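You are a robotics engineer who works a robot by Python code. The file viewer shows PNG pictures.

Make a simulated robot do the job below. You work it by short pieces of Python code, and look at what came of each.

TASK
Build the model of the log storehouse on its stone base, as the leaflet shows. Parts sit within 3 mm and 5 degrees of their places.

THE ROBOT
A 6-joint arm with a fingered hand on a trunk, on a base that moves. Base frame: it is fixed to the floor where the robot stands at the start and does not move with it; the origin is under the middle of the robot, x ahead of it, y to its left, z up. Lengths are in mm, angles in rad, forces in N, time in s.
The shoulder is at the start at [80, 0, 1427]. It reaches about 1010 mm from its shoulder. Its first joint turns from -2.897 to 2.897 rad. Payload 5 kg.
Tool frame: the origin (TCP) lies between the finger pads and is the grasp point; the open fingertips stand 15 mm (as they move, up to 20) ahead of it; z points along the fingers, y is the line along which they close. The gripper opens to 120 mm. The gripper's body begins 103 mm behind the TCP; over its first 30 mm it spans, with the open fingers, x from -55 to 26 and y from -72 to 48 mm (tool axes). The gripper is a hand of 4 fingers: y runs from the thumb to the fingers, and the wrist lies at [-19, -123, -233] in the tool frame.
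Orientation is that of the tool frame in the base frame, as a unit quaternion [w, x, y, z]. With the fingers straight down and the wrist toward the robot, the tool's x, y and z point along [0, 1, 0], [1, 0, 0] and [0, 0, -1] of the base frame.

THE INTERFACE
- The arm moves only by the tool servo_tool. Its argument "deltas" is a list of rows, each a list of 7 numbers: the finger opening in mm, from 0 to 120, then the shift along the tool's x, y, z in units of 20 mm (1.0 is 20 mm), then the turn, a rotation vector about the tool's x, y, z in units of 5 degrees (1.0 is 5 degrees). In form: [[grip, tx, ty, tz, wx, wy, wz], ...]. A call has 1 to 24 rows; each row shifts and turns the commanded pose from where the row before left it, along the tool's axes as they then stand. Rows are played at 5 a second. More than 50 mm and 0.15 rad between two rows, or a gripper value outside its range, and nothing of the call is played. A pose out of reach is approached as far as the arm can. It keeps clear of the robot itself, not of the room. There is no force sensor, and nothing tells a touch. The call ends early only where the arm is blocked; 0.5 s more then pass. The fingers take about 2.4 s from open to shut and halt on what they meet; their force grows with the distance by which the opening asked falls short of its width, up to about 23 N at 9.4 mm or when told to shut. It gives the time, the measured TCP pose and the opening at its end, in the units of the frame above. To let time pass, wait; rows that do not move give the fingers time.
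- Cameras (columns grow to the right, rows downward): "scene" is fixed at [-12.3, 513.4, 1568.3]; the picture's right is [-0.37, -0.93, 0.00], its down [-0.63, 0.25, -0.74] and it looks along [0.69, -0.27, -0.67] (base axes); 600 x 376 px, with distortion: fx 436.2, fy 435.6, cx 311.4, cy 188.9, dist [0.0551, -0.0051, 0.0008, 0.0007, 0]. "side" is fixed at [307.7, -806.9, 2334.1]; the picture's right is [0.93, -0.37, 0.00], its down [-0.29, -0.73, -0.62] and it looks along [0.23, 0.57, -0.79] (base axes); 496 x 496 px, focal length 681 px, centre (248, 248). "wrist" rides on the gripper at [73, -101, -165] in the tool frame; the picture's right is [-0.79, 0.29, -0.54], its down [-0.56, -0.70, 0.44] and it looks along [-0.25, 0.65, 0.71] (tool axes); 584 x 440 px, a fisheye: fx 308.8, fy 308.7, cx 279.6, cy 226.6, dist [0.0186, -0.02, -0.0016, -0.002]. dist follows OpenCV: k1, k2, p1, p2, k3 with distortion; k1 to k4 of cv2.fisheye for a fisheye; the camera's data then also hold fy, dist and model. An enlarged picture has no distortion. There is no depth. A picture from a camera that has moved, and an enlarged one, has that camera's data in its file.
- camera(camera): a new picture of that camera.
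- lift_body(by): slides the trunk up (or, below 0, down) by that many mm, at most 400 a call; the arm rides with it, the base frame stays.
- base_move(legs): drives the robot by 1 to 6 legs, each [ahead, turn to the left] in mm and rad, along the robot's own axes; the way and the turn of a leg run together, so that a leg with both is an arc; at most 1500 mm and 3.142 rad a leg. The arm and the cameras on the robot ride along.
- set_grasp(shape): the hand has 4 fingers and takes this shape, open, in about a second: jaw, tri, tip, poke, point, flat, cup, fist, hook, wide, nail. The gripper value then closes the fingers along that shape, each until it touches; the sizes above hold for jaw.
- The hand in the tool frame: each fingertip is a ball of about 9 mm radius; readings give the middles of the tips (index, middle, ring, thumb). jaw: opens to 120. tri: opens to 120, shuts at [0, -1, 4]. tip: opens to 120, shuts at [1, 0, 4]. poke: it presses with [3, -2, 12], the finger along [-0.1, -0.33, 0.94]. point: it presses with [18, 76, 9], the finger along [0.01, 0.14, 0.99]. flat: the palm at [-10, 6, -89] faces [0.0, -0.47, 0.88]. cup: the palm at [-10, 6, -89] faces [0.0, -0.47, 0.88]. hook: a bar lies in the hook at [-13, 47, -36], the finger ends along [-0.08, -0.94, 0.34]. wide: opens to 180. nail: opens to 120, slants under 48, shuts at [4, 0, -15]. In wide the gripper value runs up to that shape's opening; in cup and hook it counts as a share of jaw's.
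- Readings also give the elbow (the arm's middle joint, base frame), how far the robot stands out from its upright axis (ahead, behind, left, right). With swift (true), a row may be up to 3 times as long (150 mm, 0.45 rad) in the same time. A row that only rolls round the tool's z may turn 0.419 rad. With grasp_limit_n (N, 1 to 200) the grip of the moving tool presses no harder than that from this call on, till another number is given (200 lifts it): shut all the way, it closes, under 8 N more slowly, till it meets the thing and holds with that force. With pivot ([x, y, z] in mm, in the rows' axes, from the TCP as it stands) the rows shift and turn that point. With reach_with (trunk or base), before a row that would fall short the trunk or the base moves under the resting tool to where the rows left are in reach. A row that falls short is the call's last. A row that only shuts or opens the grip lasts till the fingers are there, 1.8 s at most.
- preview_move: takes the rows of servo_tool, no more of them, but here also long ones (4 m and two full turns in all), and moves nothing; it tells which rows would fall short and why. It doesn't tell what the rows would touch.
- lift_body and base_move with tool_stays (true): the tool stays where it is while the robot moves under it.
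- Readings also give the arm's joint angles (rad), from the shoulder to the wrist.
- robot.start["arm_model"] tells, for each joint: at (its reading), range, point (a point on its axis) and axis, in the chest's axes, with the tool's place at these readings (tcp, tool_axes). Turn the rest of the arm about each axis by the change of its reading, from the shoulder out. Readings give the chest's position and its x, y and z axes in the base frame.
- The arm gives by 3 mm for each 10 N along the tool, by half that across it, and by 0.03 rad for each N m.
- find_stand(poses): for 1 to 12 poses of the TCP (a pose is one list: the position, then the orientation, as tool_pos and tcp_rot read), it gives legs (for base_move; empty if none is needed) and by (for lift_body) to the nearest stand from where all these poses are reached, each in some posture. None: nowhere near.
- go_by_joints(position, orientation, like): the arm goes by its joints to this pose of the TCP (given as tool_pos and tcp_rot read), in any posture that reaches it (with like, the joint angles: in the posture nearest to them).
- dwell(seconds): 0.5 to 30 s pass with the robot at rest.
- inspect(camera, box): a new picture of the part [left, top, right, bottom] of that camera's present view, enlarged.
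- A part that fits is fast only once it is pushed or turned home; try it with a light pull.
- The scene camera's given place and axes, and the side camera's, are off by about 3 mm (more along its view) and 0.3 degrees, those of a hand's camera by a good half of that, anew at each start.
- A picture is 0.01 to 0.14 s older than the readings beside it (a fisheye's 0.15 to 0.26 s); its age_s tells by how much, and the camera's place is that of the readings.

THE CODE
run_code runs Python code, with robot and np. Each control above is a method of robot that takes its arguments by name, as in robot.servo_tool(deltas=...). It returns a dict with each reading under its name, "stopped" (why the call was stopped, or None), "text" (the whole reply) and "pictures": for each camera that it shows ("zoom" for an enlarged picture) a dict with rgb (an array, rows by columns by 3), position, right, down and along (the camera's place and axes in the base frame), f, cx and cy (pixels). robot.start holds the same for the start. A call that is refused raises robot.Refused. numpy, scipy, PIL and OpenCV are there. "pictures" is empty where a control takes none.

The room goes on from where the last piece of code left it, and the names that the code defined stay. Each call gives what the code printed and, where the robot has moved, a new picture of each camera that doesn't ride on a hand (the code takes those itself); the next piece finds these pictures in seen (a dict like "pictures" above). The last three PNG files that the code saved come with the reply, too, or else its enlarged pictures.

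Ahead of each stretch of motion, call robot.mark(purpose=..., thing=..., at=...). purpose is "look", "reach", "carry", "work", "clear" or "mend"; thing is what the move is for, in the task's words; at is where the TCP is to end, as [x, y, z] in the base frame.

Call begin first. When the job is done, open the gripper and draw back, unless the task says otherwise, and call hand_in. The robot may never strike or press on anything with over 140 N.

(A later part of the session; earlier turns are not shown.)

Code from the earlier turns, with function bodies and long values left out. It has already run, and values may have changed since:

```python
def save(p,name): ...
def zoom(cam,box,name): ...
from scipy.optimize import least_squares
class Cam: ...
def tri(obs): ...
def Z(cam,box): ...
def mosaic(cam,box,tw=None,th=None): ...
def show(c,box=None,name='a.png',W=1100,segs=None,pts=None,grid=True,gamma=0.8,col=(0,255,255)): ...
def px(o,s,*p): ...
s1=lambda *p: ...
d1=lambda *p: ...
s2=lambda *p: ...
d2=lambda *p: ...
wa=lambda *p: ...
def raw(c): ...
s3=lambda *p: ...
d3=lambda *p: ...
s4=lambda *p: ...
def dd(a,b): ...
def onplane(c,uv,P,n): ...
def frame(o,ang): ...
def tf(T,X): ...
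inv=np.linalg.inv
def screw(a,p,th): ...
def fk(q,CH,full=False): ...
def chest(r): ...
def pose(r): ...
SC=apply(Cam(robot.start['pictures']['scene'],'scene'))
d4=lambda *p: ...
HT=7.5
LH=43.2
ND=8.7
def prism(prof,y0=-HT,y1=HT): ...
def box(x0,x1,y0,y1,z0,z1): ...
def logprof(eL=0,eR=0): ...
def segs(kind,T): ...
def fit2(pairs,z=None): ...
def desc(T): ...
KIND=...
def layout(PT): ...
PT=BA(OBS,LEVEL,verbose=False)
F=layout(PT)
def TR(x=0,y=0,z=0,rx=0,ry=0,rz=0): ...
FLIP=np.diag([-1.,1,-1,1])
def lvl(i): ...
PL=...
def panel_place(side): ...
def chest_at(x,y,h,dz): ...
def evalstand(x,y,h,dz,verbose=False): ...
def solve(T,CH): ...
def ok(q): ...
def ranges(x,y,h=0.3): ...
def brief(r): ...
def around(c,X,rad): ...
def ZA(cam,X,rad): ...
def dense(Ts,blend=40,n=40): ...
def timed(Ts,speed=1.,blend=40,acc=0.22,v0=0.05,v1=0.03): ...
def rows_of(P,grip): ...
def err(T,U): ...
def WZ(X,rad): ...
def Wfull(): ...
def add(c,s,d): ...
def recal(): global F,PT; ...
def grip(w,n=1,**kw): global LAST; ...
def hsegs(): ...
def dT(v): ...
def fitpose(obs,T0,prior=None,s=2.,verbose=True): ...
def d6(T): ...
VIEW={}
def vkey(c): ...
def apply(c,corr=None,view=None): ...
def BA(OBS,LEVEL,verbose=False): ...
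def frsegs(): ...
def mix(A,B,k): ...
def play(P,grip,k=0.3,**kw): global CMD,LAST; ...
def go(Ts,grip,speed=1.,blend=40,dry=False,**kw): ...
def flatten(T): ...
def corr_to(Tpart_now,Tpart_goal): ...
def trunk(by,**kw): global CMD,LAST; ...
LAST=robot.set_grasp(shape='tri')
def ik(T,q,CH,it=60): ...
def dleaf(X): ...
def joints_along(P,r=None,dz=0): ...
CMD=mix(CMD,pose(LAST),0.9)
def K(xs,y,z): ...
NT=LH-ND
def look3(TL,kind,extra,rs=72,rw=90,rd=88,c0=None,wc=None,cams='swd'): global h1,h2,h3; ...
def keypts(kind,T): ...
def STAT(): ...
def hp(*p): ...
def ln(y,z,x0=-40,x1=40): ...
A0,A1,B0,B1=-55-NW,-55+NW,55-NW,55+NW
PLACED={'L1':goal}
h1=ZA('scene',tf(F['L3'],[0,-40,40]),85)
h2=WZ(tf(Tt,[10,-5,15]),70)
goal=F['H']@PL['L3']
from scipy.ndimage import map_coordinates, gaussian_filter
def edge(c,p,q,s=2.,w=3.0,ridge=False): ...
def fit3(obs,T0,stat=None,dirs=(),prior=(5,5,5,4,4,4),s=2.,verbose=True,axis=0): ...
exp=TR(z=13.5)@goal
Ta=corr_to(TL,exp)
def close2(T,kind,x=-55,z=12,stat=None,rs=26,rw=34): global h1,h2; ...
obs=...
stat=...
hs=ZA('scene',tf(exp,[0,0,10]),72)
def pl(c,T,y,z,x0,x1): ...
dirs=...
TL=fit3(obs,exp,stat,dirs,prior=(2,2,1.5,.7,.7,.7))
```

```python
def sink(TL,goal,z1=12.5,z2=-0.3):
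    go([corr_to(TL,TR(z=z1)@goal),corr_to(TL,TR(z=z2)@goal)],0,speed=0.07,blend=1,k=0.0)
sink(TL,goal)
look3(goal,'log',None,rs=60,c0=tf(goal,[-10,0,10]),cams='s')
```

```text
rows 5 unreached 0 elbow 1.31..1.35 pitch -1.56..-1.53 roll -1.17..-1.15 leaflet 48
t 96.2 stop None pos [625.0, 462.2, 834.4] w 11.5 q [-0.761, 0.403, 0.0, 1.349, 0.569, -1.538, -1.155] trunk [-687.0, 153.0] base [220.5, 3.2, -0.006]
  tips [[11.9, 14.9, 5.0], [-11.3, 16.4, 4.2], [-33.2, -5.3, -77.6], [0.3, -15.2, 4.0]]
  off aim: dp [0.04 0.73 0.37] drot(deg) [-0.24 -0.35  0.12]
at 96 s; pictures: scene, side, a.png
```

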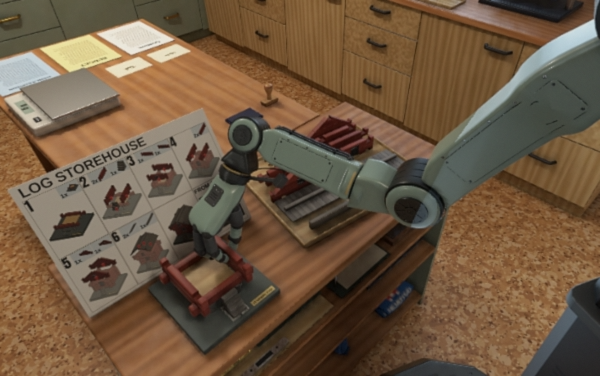

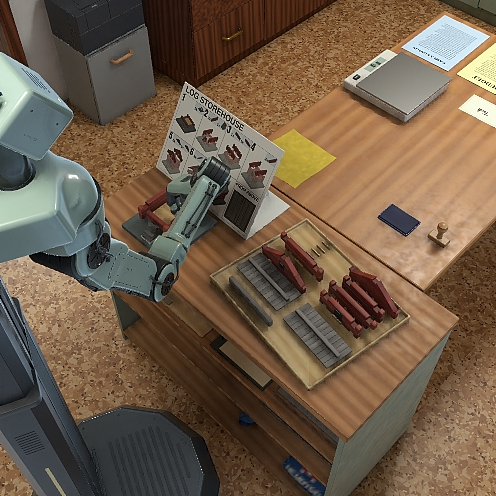

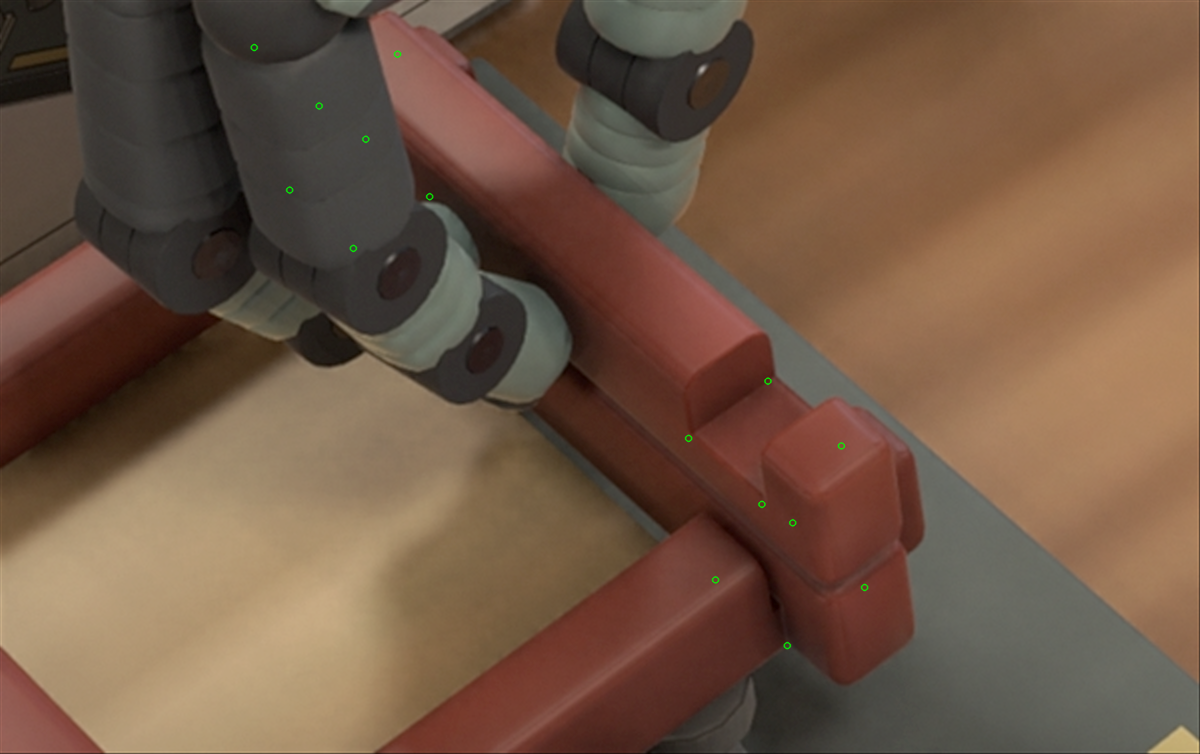

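```python
PLACED['L3']=goal; HELD=None
robot.mark(purpose='clear',thing='second side log',at=[float(v) for v in CMD[:3,3]+[0,0,45]])
grip(25)
Tg=F['GP']@TR(z=62,y=0.5)@TR(rx=2.5)@FLIP
print(solve(Tg,chest(LAST)),solve(F['R3']@TR(z=39,y=2.8,x=0.5)@TR(rx=-10)@FLIP,chest(LAST)))
mid=mix(CMD,Tg,0.5); mid[:3,3]=[800,270,900]
robot.mark(purpose='reach',thing='plain gable',at=[float(v) for v in Tg[:3,3]])
P=go([TR(z=50)@CMD,mid,TR(z=72)@Tg,TR(z=38)@Tg],25,blend=[(22,60),200,(70,28)],dry=True)
play(P,25,k=0.15)
Tt=pose(LAST); tips=tf(Tt,LAST['fingertips']); print(tf(inv(F['GP']),tips))
h1=ZA('scene',hp(0,0,20),105); show(h1,None,'a.png',1200,grid=False,pts=np.r_[keypts('log',PLACED['L1']),keypts('log',PLACED['L3'])])
h3=ZA('side',hp(0,0,20),115); show(h3,None,'c.png',992,grid=False,pts=np.r_[keypts('log',PLACED['L1']),keypts('log',PLACED['L3'])])
h2=WZ(tf(Tt,[20,-10,50]),110); show(h2,None,'b.png',900,grid=False,pts=np.array([v for k,v in PT.items() if k[:2] in('R2','R3','GP')]))
```

```text
t 97.7 stop None pos [625.1, 462.2, 834.3] w 24.5 q [-0.761, 0.403, 0.0, 1.347, 0.569, -1.538, -1.155] trunk [-687.0, 153.0] base [220.5, 3.2, -0.006]
  tips [[11.9, 22.4, 5.7], [-11.2, 21.0, 4.6], [-33.5, -8.0, -66.4], [-0.3, -22.8, 4.6]]
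[-0.    0.66  0.    0.83  0.22 -0.83 -0.35] [-0.01  0.72  0.    0.72  0.14 -0.99 -0.3 ]
rows 20 unreached 0 elbow 0.97..1.63 pitch -1.63..-0.96 roll -1.17..-0.31 leaflet 75
t 102.2 stop None pos [1030.4, 48.2, 858.7] w 24.5 q [-0.003, 0.607, 0.0, 1.047, 0.195, -0.99, -0.309] trunk [-687.0, 153.0] base [220.5, 3.2, -0.006]
  tips [[11.9, 22.4, 5.7], [-11.2, 21.0, 4.6], [-33.5, -8.0, -66.4], [-0.3, -22.8, 4.6]]
  off aim: dp [-1.02 -0.91  1.18] drot(deg) [ 0.09 -0.02  0.09]
[[-11.32  21.89  96.5 ]
 [ 11.79  20.48  97.5 ]
 [ 34.24 -11.6  167.11]
 [  0.95 -23.29  95.57]]
at 102 s; pictures: scene, side, a.png, c.png, b.png
```

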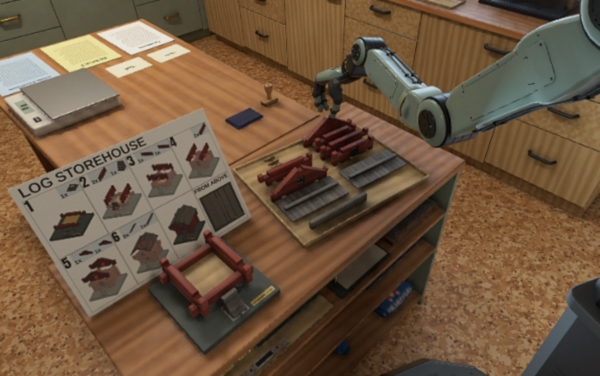

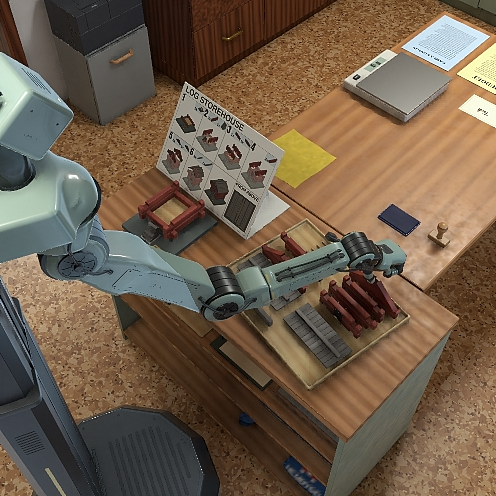

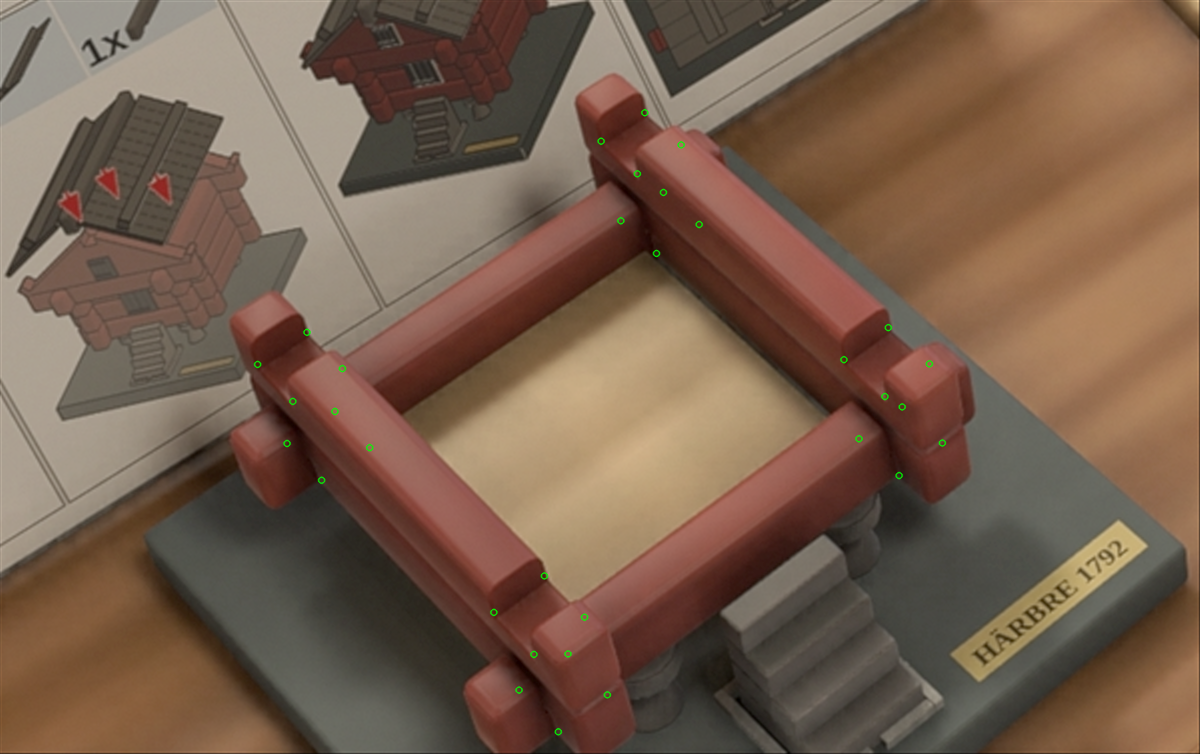

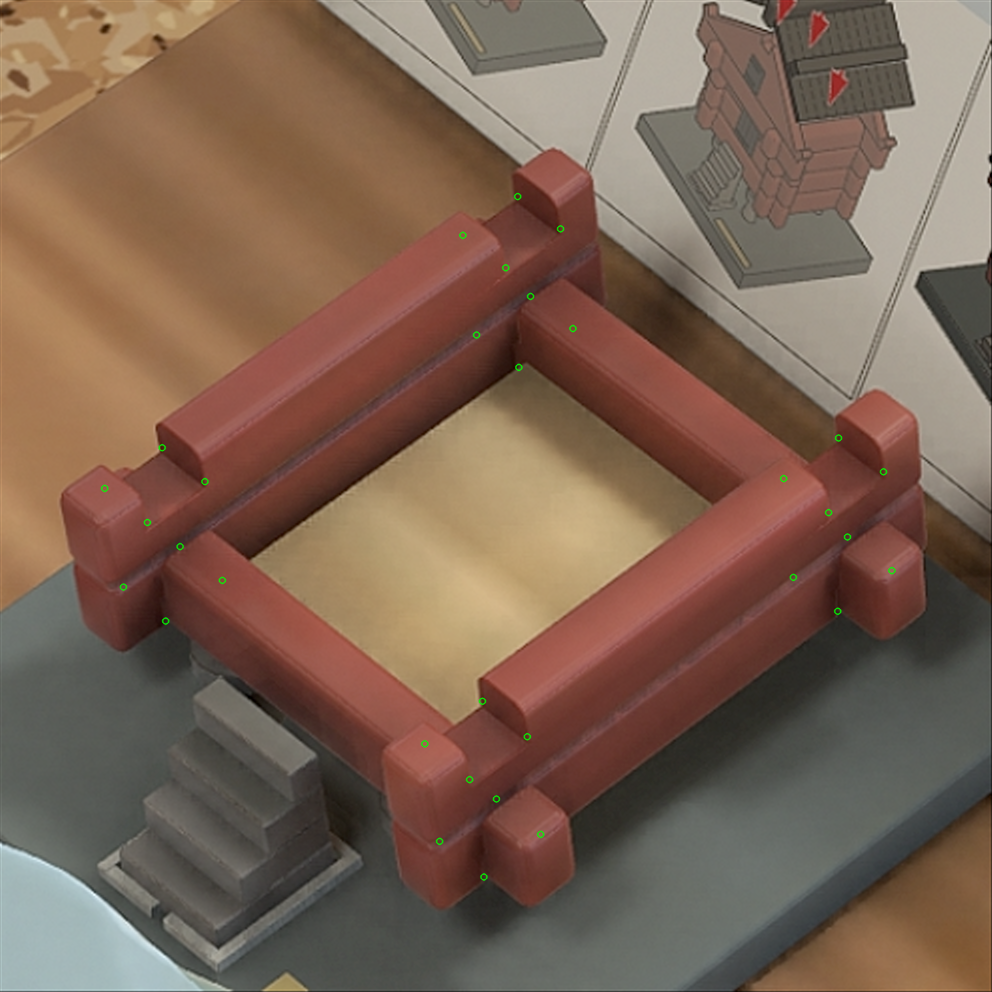

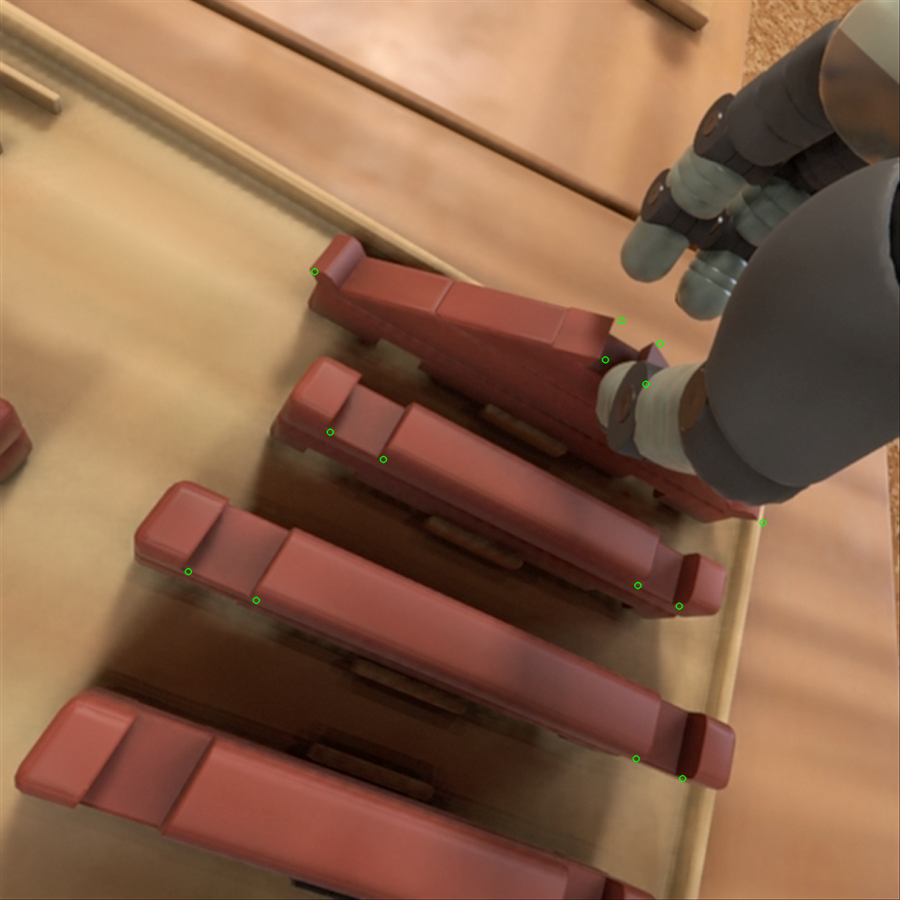

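```python
print(d6(CMD), d6(pose(LAST)))
```

```text
xyz [1031.27   48.97  857.7 ] rxyz [177.49  -0.01 104.55] xyz [1030.4   48.2  858.7] rxyz [177.46  -0.08 104.63]
at 102 s; pictures: none, as the robot has not moved
```

```python
for k in F: print(k,d6(F[k]))
for k in PL: print('PL',k,d6(PL[k]))
print(KIND)
```

```text
L1 xyz [859.21 221.6  757.29] rxyz [  0.     0.   -75.54]
L2 xyz [901.42 222.16 757.17] rxyz [  0.     0.   -75.43]
L3 xyz [938.46 242.04 757.13] rxyz [  0.     0.   -75.57]
R1 xyz [912.06  17.96 757.22] rxyz [  0.     0.   -75.38]
R2 xyz [948.96  37.97 757.26] rxyz [  0.     0.   -75.52]
R3 xyz [991.29  38.58 757.26] rxyz [  0.     0.   -75.45]
GW xyz [978.05 252.34 757.53] rxyz [  0.     0.   -75.41]
GP xyz [1030.94   48.99  757.52] rxyz [  0.     0.   -75.46]
p1 xyz [780.75 201.19 756.87] rxyz [  0.     0.   -75.36]
p2 xyz [831.44  -8.42 756.86] rxyz [  0.     0.   -76.41]
ST xyz [758.89 -70.79 756.47] rxyz [  0.     0.   -87.04]
H xyz [602.81 513.86 805.76] rxyz [  0.     0.   -66.25]
RB xyz [706.54 155.68 757.27] rxyz [  0.     0.   -75.28]
PL ST xyz [  0.  -88.7 -37.7] rxyz [ 0.  0. 90.]
PL L1 xyz [-55.    0.   -8.7] rxyz [ 0.  0. 90.]
PL L3 xyz [55.   0.  -8.7] rxyz [ 0.  0. 90.]
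PL R3 xyz [ 0.  55.  17.1] rxyz [0. 0. 0.]
PL R1 xyz [  0.  -55.   17.1] rxyz [0. 0. 0.]
PL L2 xyz [-55.    0.   42.9] rxyz [ 0.  0. 90.]
PL R2 xyz [55.   0.  42.9] rxyz [  0.   0. -90.]
PL GP xyz [ 0.  55.  68.7] rxyz [0. 0. 0.]
PL GW xyz [  0.  -80.   68.7] rxyz [0. 0. 0.]
PL RB xyz [  0.  -12.5 135.1] rxyz [ 0.  0. 90.]
PL p1 xyz [-45.58 -12.5  114.95] rxyz [-32.96   0.    90.  ]
PL p2 xyz [ 45.58 -12.5  114.95] rxyz [-32.96   0.   -90.  ]
{'L1': 'log', 'L2': 'longL', 'L3': 'log', 'R1': 'log', 'R2': 'longR', 'R3': 'log', 'GW': 'gable', 'GP': 'gable', 'p1': 'panel', 'p2': 'panel', 'ST': 'stairs', 'RB': 'ridge'}
at 102 s; pictures: none, as the robot has not moved
```

```python
sg=np.concatenate([segs(KIND[k],F[k]) for k in ['R1','R2','R3','GP','L2']]+[segs('gable',F['L1']@TR(x=-1.5,y=-25))])
c=mosaic('scene',[around(apply(SC),tf(F['R3'],[-110,0,20]),190)[0],around(apply(SC),tf(F['R3'],[-110,0,20]),130)[1],around(apply(SC),tf(F['R3'],[-110,0,20]),260)[2],around(apply(SC),tf(F['R3'],[-110,0,20]),150)[3]]); c=apply(c)
show(c,None,'a.png',1400,grid=False)
h2=apply(Cam(robot.camera(camera='wrist')['pictures']['wrist'],'wrist')); show(h2,None,'b.png',1168,grid=False,segs=sg)
h3=ZA('side',tf(F['R3'],[-110,0,20]),260); show(h3,None,'c.png',992,grid=False)
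```

```text
at 102 s; pictures: a.png, b.png, c.png
```

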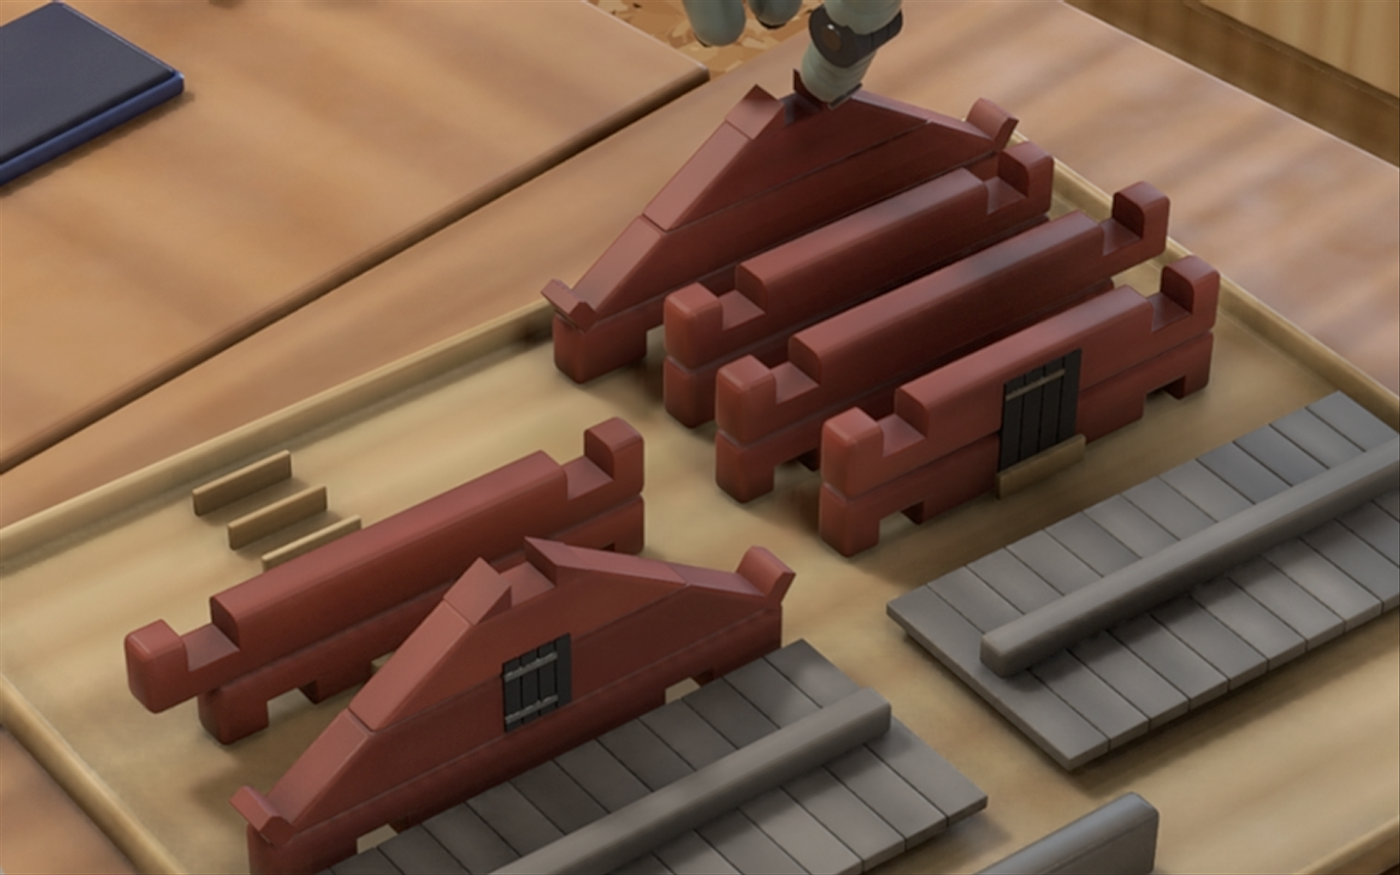

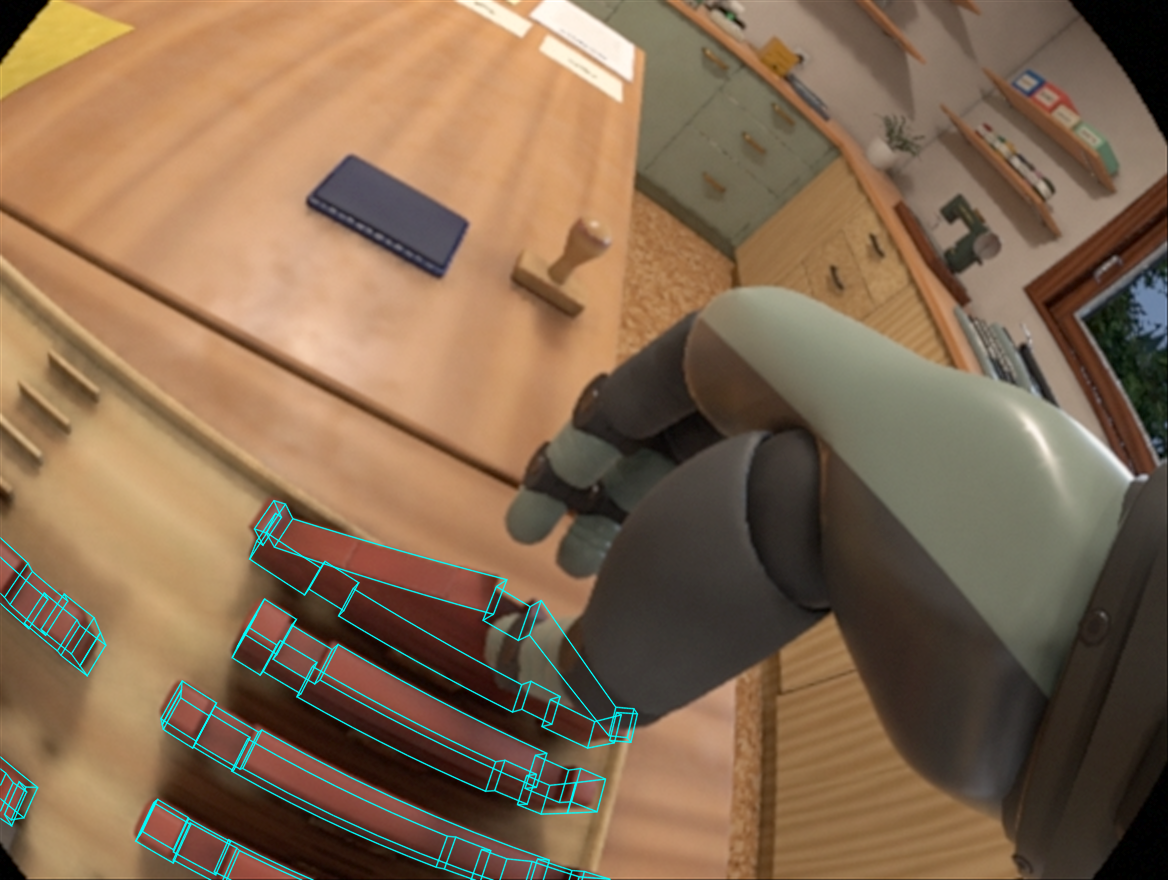

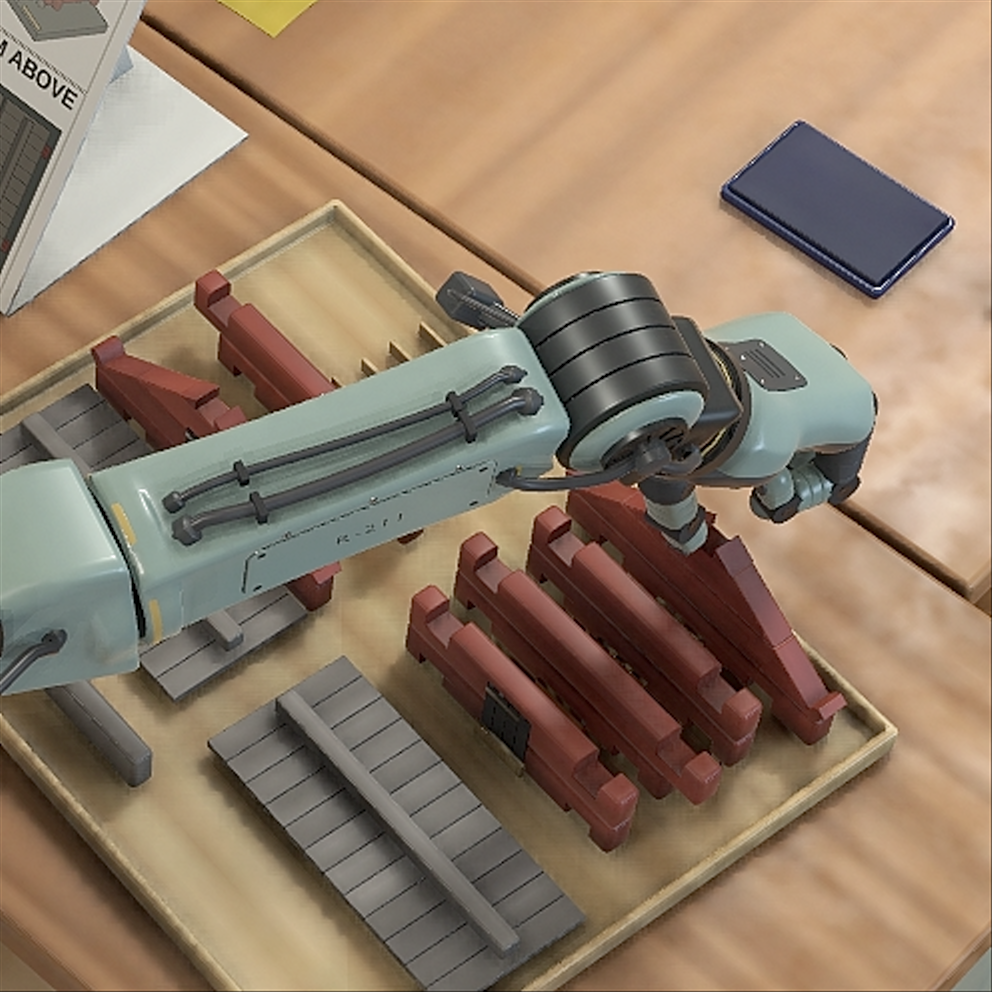

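```python
HELD=None
Tg=F['GP']@TR(z=62,y=0.5,x=-0.7)@TR(rx=2.5)@FLIP
robot.mark(purpose='reach',thing='plain gable',at=[float(v) for v in Tg[:3,3]])
go([Tg],25,speed=0.3,k=0.1)
grip(0,grasp_limit_n=8)
INH=inv(CMD)@F['GP']
look3(F['GP'],'gable',None,rs=75,rw=130,rd=110,c0=tf(F['GP'],[0,0,35]))
```

```text
rows 4 unreached 0 elbow 0.83..0.98 pitch -0.96..-0.83 roll -0.35..-0.31 leaflet 297
t 103.3 stop None pos [1032.7, 49.5, 818.5] w 24.5 q [-0.003, 0.628, 0.0, 0.897, 0.216, -0.862, -0.342] trunk [-687.0, 153.0] base [220.5, 3.2, -0.006]
  tips [[11.9, 22.4, 5.7], [-11.2, 21.0, 4.6], [-33.5, -8.0, -66.4], [-0.3, -22.8, 4.6]]
  off aim: dp [ 1.45 -0.29 -1.02] drot(deg) [ 0.09 -0.02  0.09]
t 104.4 stop None pos [1033.1, 49.3, 817.7] w 12.4 q [-0.003, 0.627, 0.0, 0.897, 0.215, -0.862, -0.342] trunk [-687.0, 153.0] base [220.5, 3.2, -0.006]
  tips [[11.0, 14.0, 4.9], [-10.9, 15.3, 3.3], [-33.1, -7.8, -69.0], [0.8, -15.3, 2.9]]
at 104 s; pictures: scene, side, a.png, b.png, c.png
```

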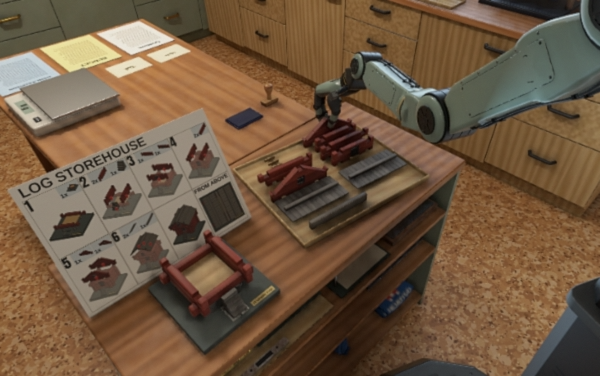

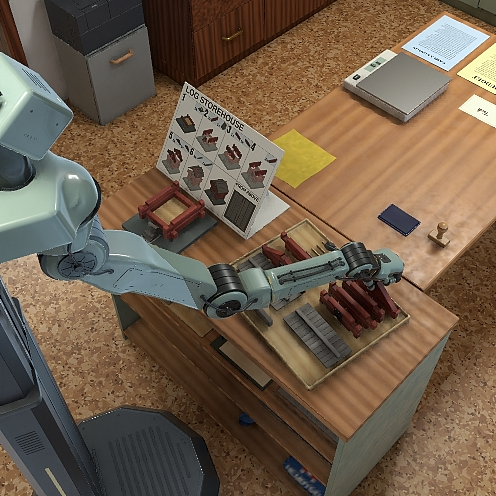

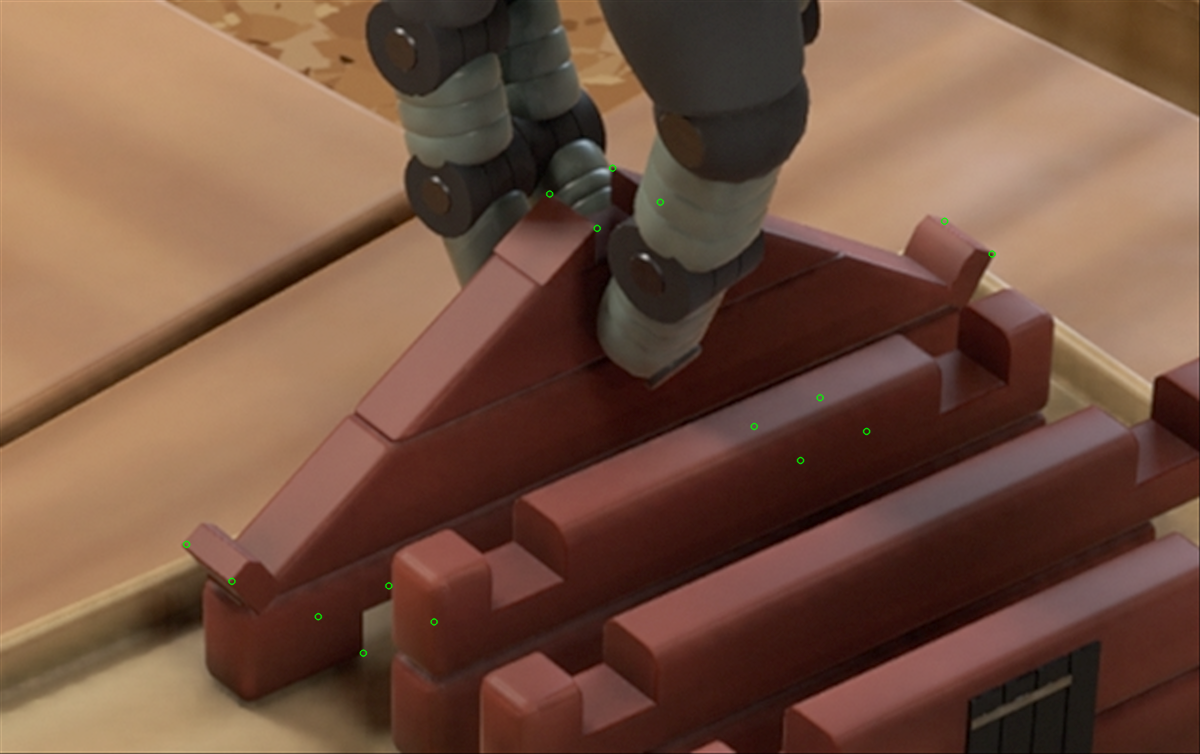

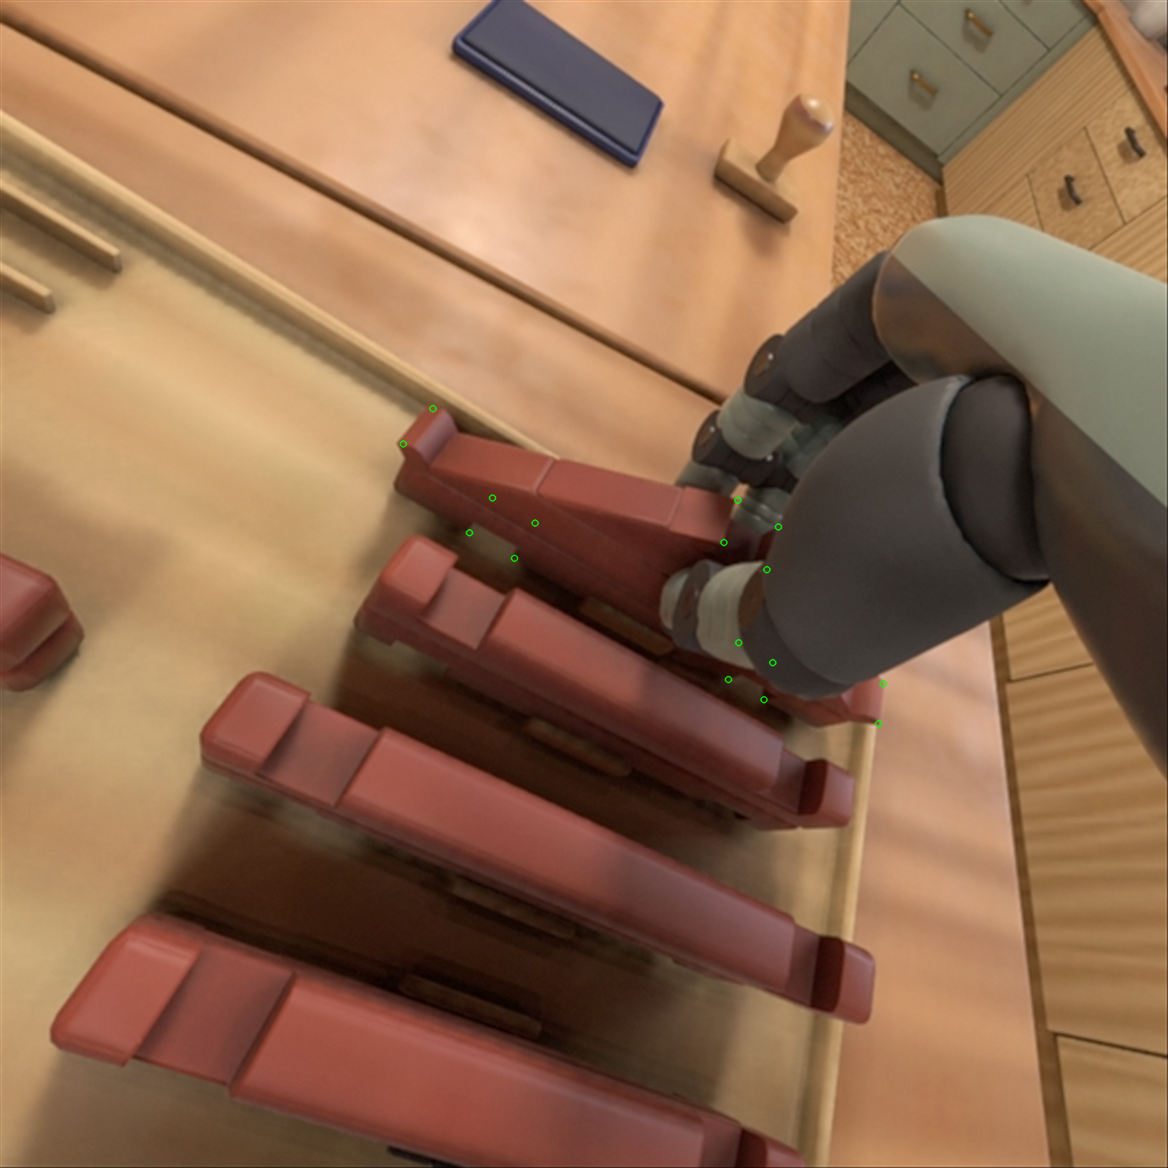

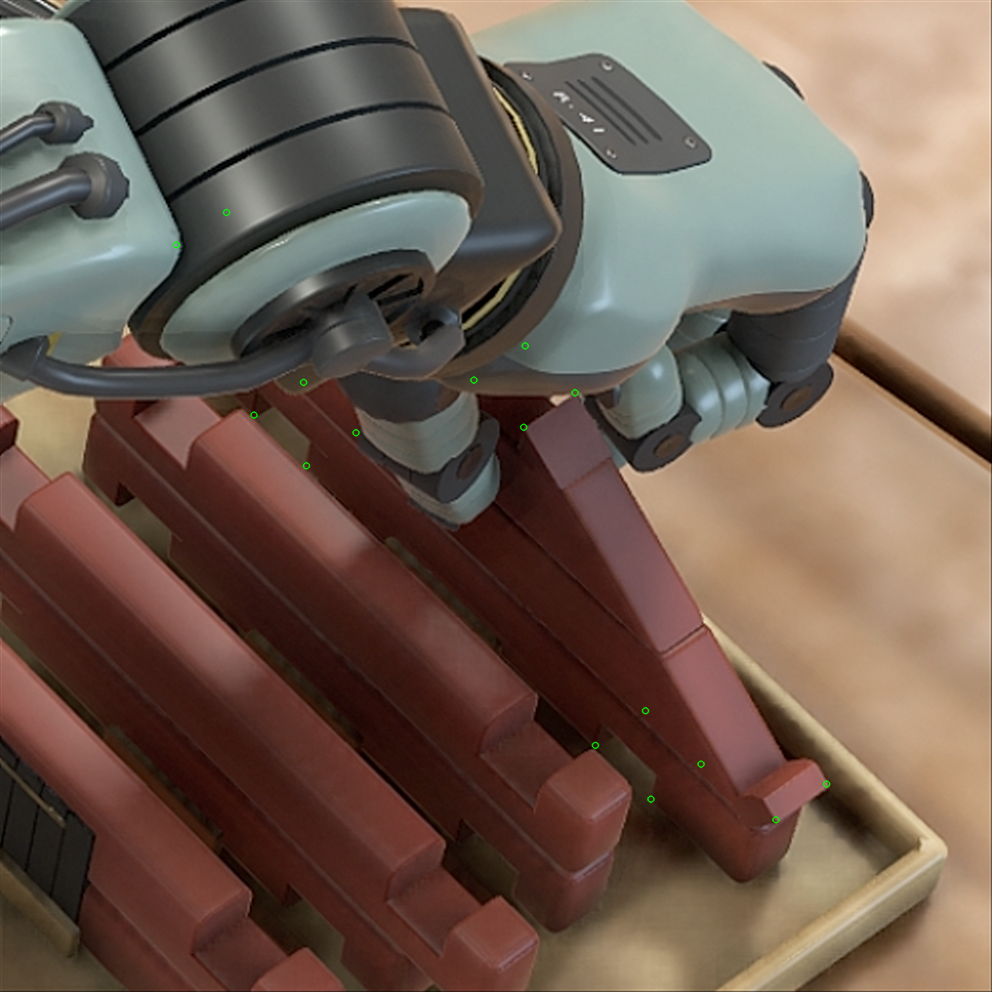

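```python
HELD=('gable',INH)
goalP=F['GW'].copy()
print(d6(inv(F['GP'])@F['GW']))
Tp=goalP@inv(INH)
robot.mark(purpose='carry',thing='plain gable',at=[float(v) for v in Tp[:3,3]])
go([TR(z=36)@CMD,TR(z=36)@Tp,TR(z=18)@Tp],0,speed=0.7,blend=14,k=0.1)
TL=CMD@INH
look3(TL,'gable',None,rs=85,rw=130,rd=120,c0=tf(TL,[0,0,25]))
```

```text
xyz [-210.12   -0.14    0.02] rxyz [0.   0.   0.05]
rows 12 unreached 0 elbow 0.83..1.09 pitch -0.98..-0.83 roll -0.35..0.11 leaflet 104
t 107.2 stop None pos [979.4, 253.9, 836.9] w 12.5 q [-0.358, 0.56, 0.0, 1.066, -0.075, -0.941, 0.119] trunk [-687.0, 153.0] base [220.5, 3.2, -0.006]
  tips [[11.0, 14.0, 4.9], [-11.9, 13.8, 4.3], [-33.3, -4.9, -77.7], [0.8, -15.3, 2.9]]
  off aim: dp [ 0.9   0.79 -0.53] drot(deg) [ 0.08 -0.02  0.04]
at 107 s; pictures: scene, side, a.png, b.png, c.png
```

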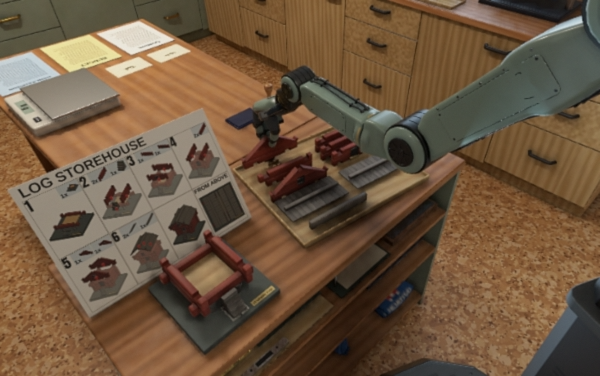

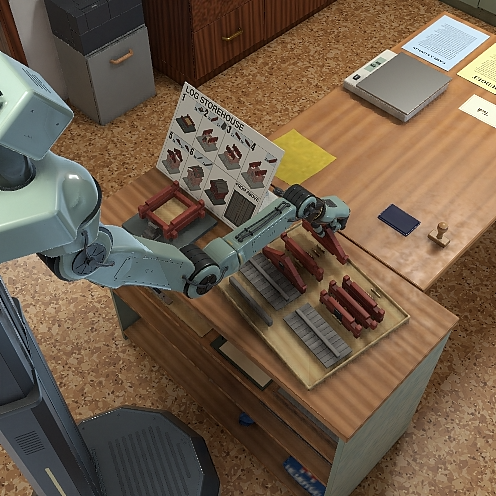

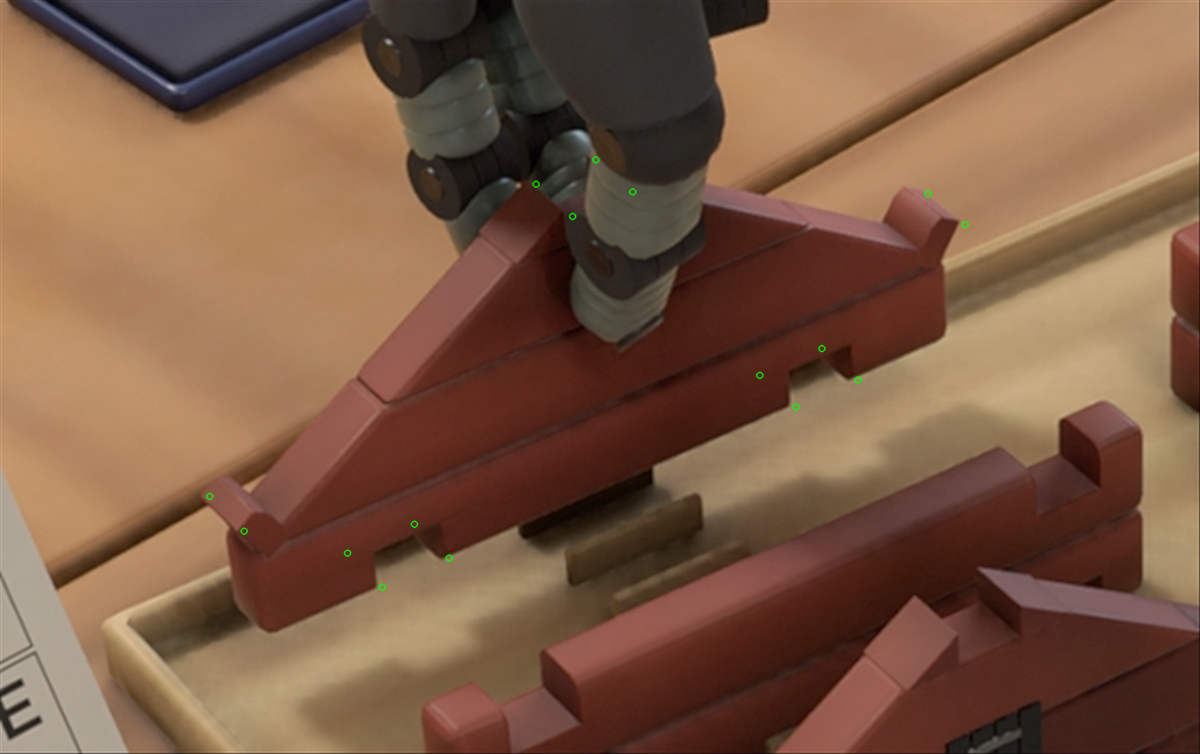

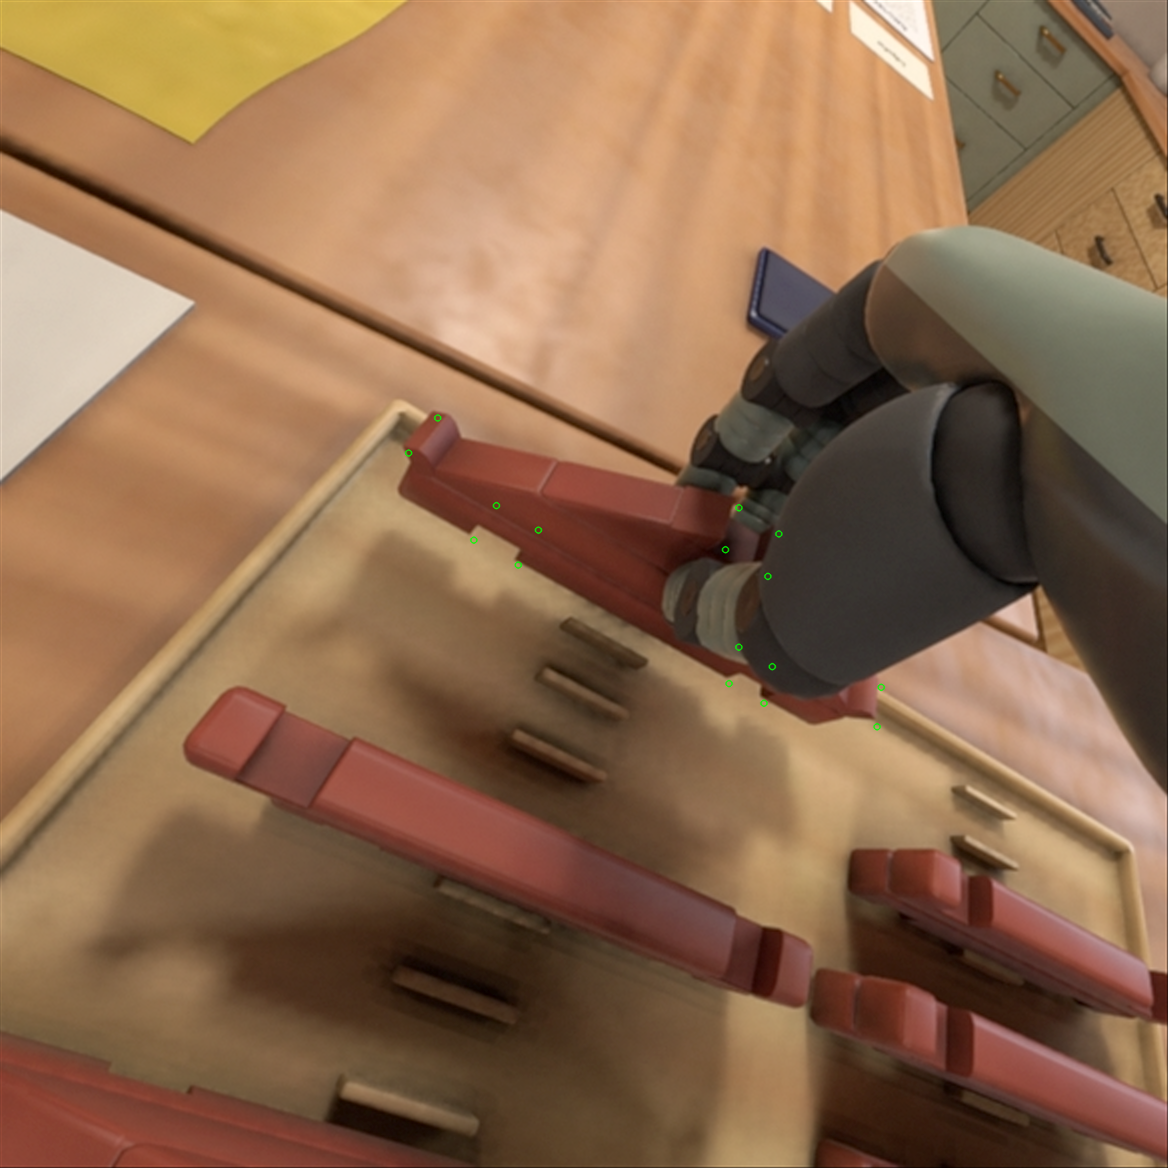

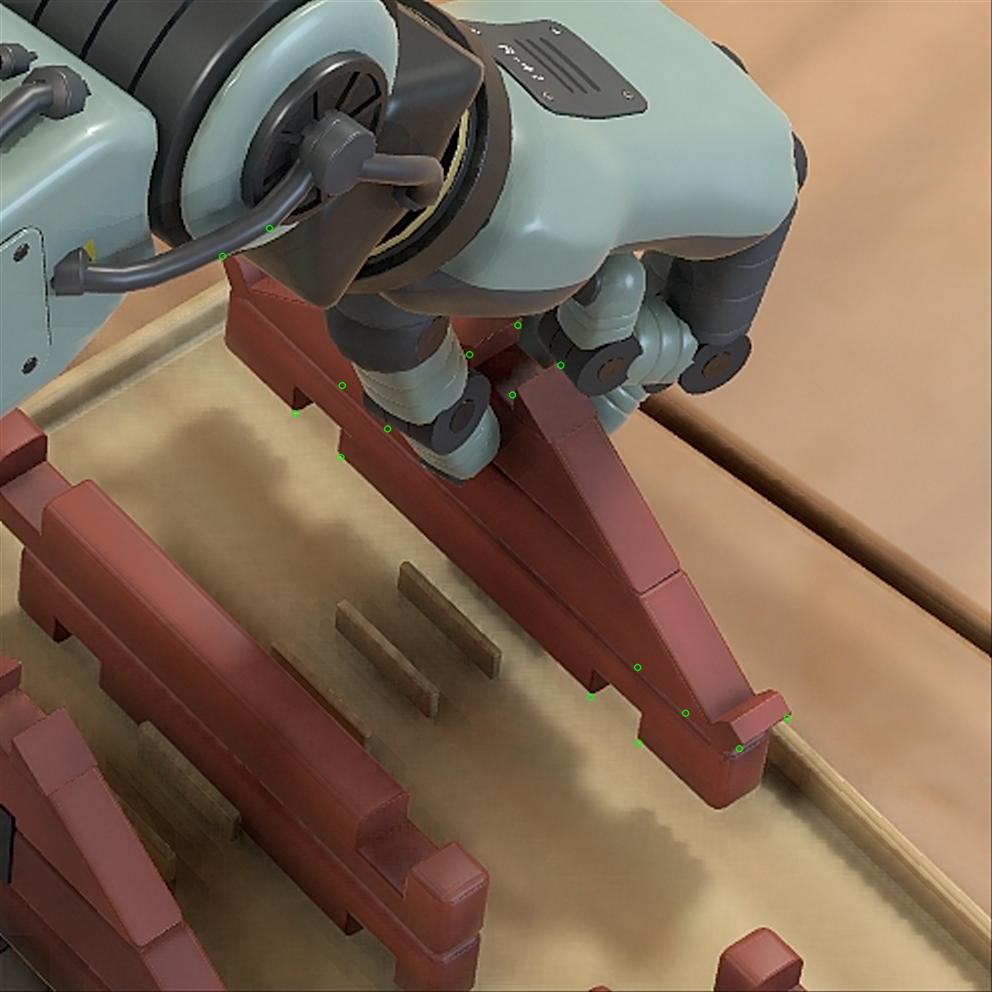

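```python
def cleat(T,y,h=8):
    P=[[-15,y,-2.9],[15,y,-2.9],[15,y,h],[-15,y,h]]
    return np.array([[tf(T,P[i]),tf(T,P[(i+1)%4])] for i in range(4)]).reshape(-1,2,3)
cl=np.concatenate([cleat(F['GW'],y) for y in (-10.5,10.5,-30,-51)])
show(h1,None,'a.png',1200,grid=False,segs=cl); show(h2,None,'b.png',1168,grid=False,segs=cl); show(h3,None,'c.png',992,grid=False,segs=cl)
```

```text
at 107 s; pictures: a.png, b.png, c.png
```

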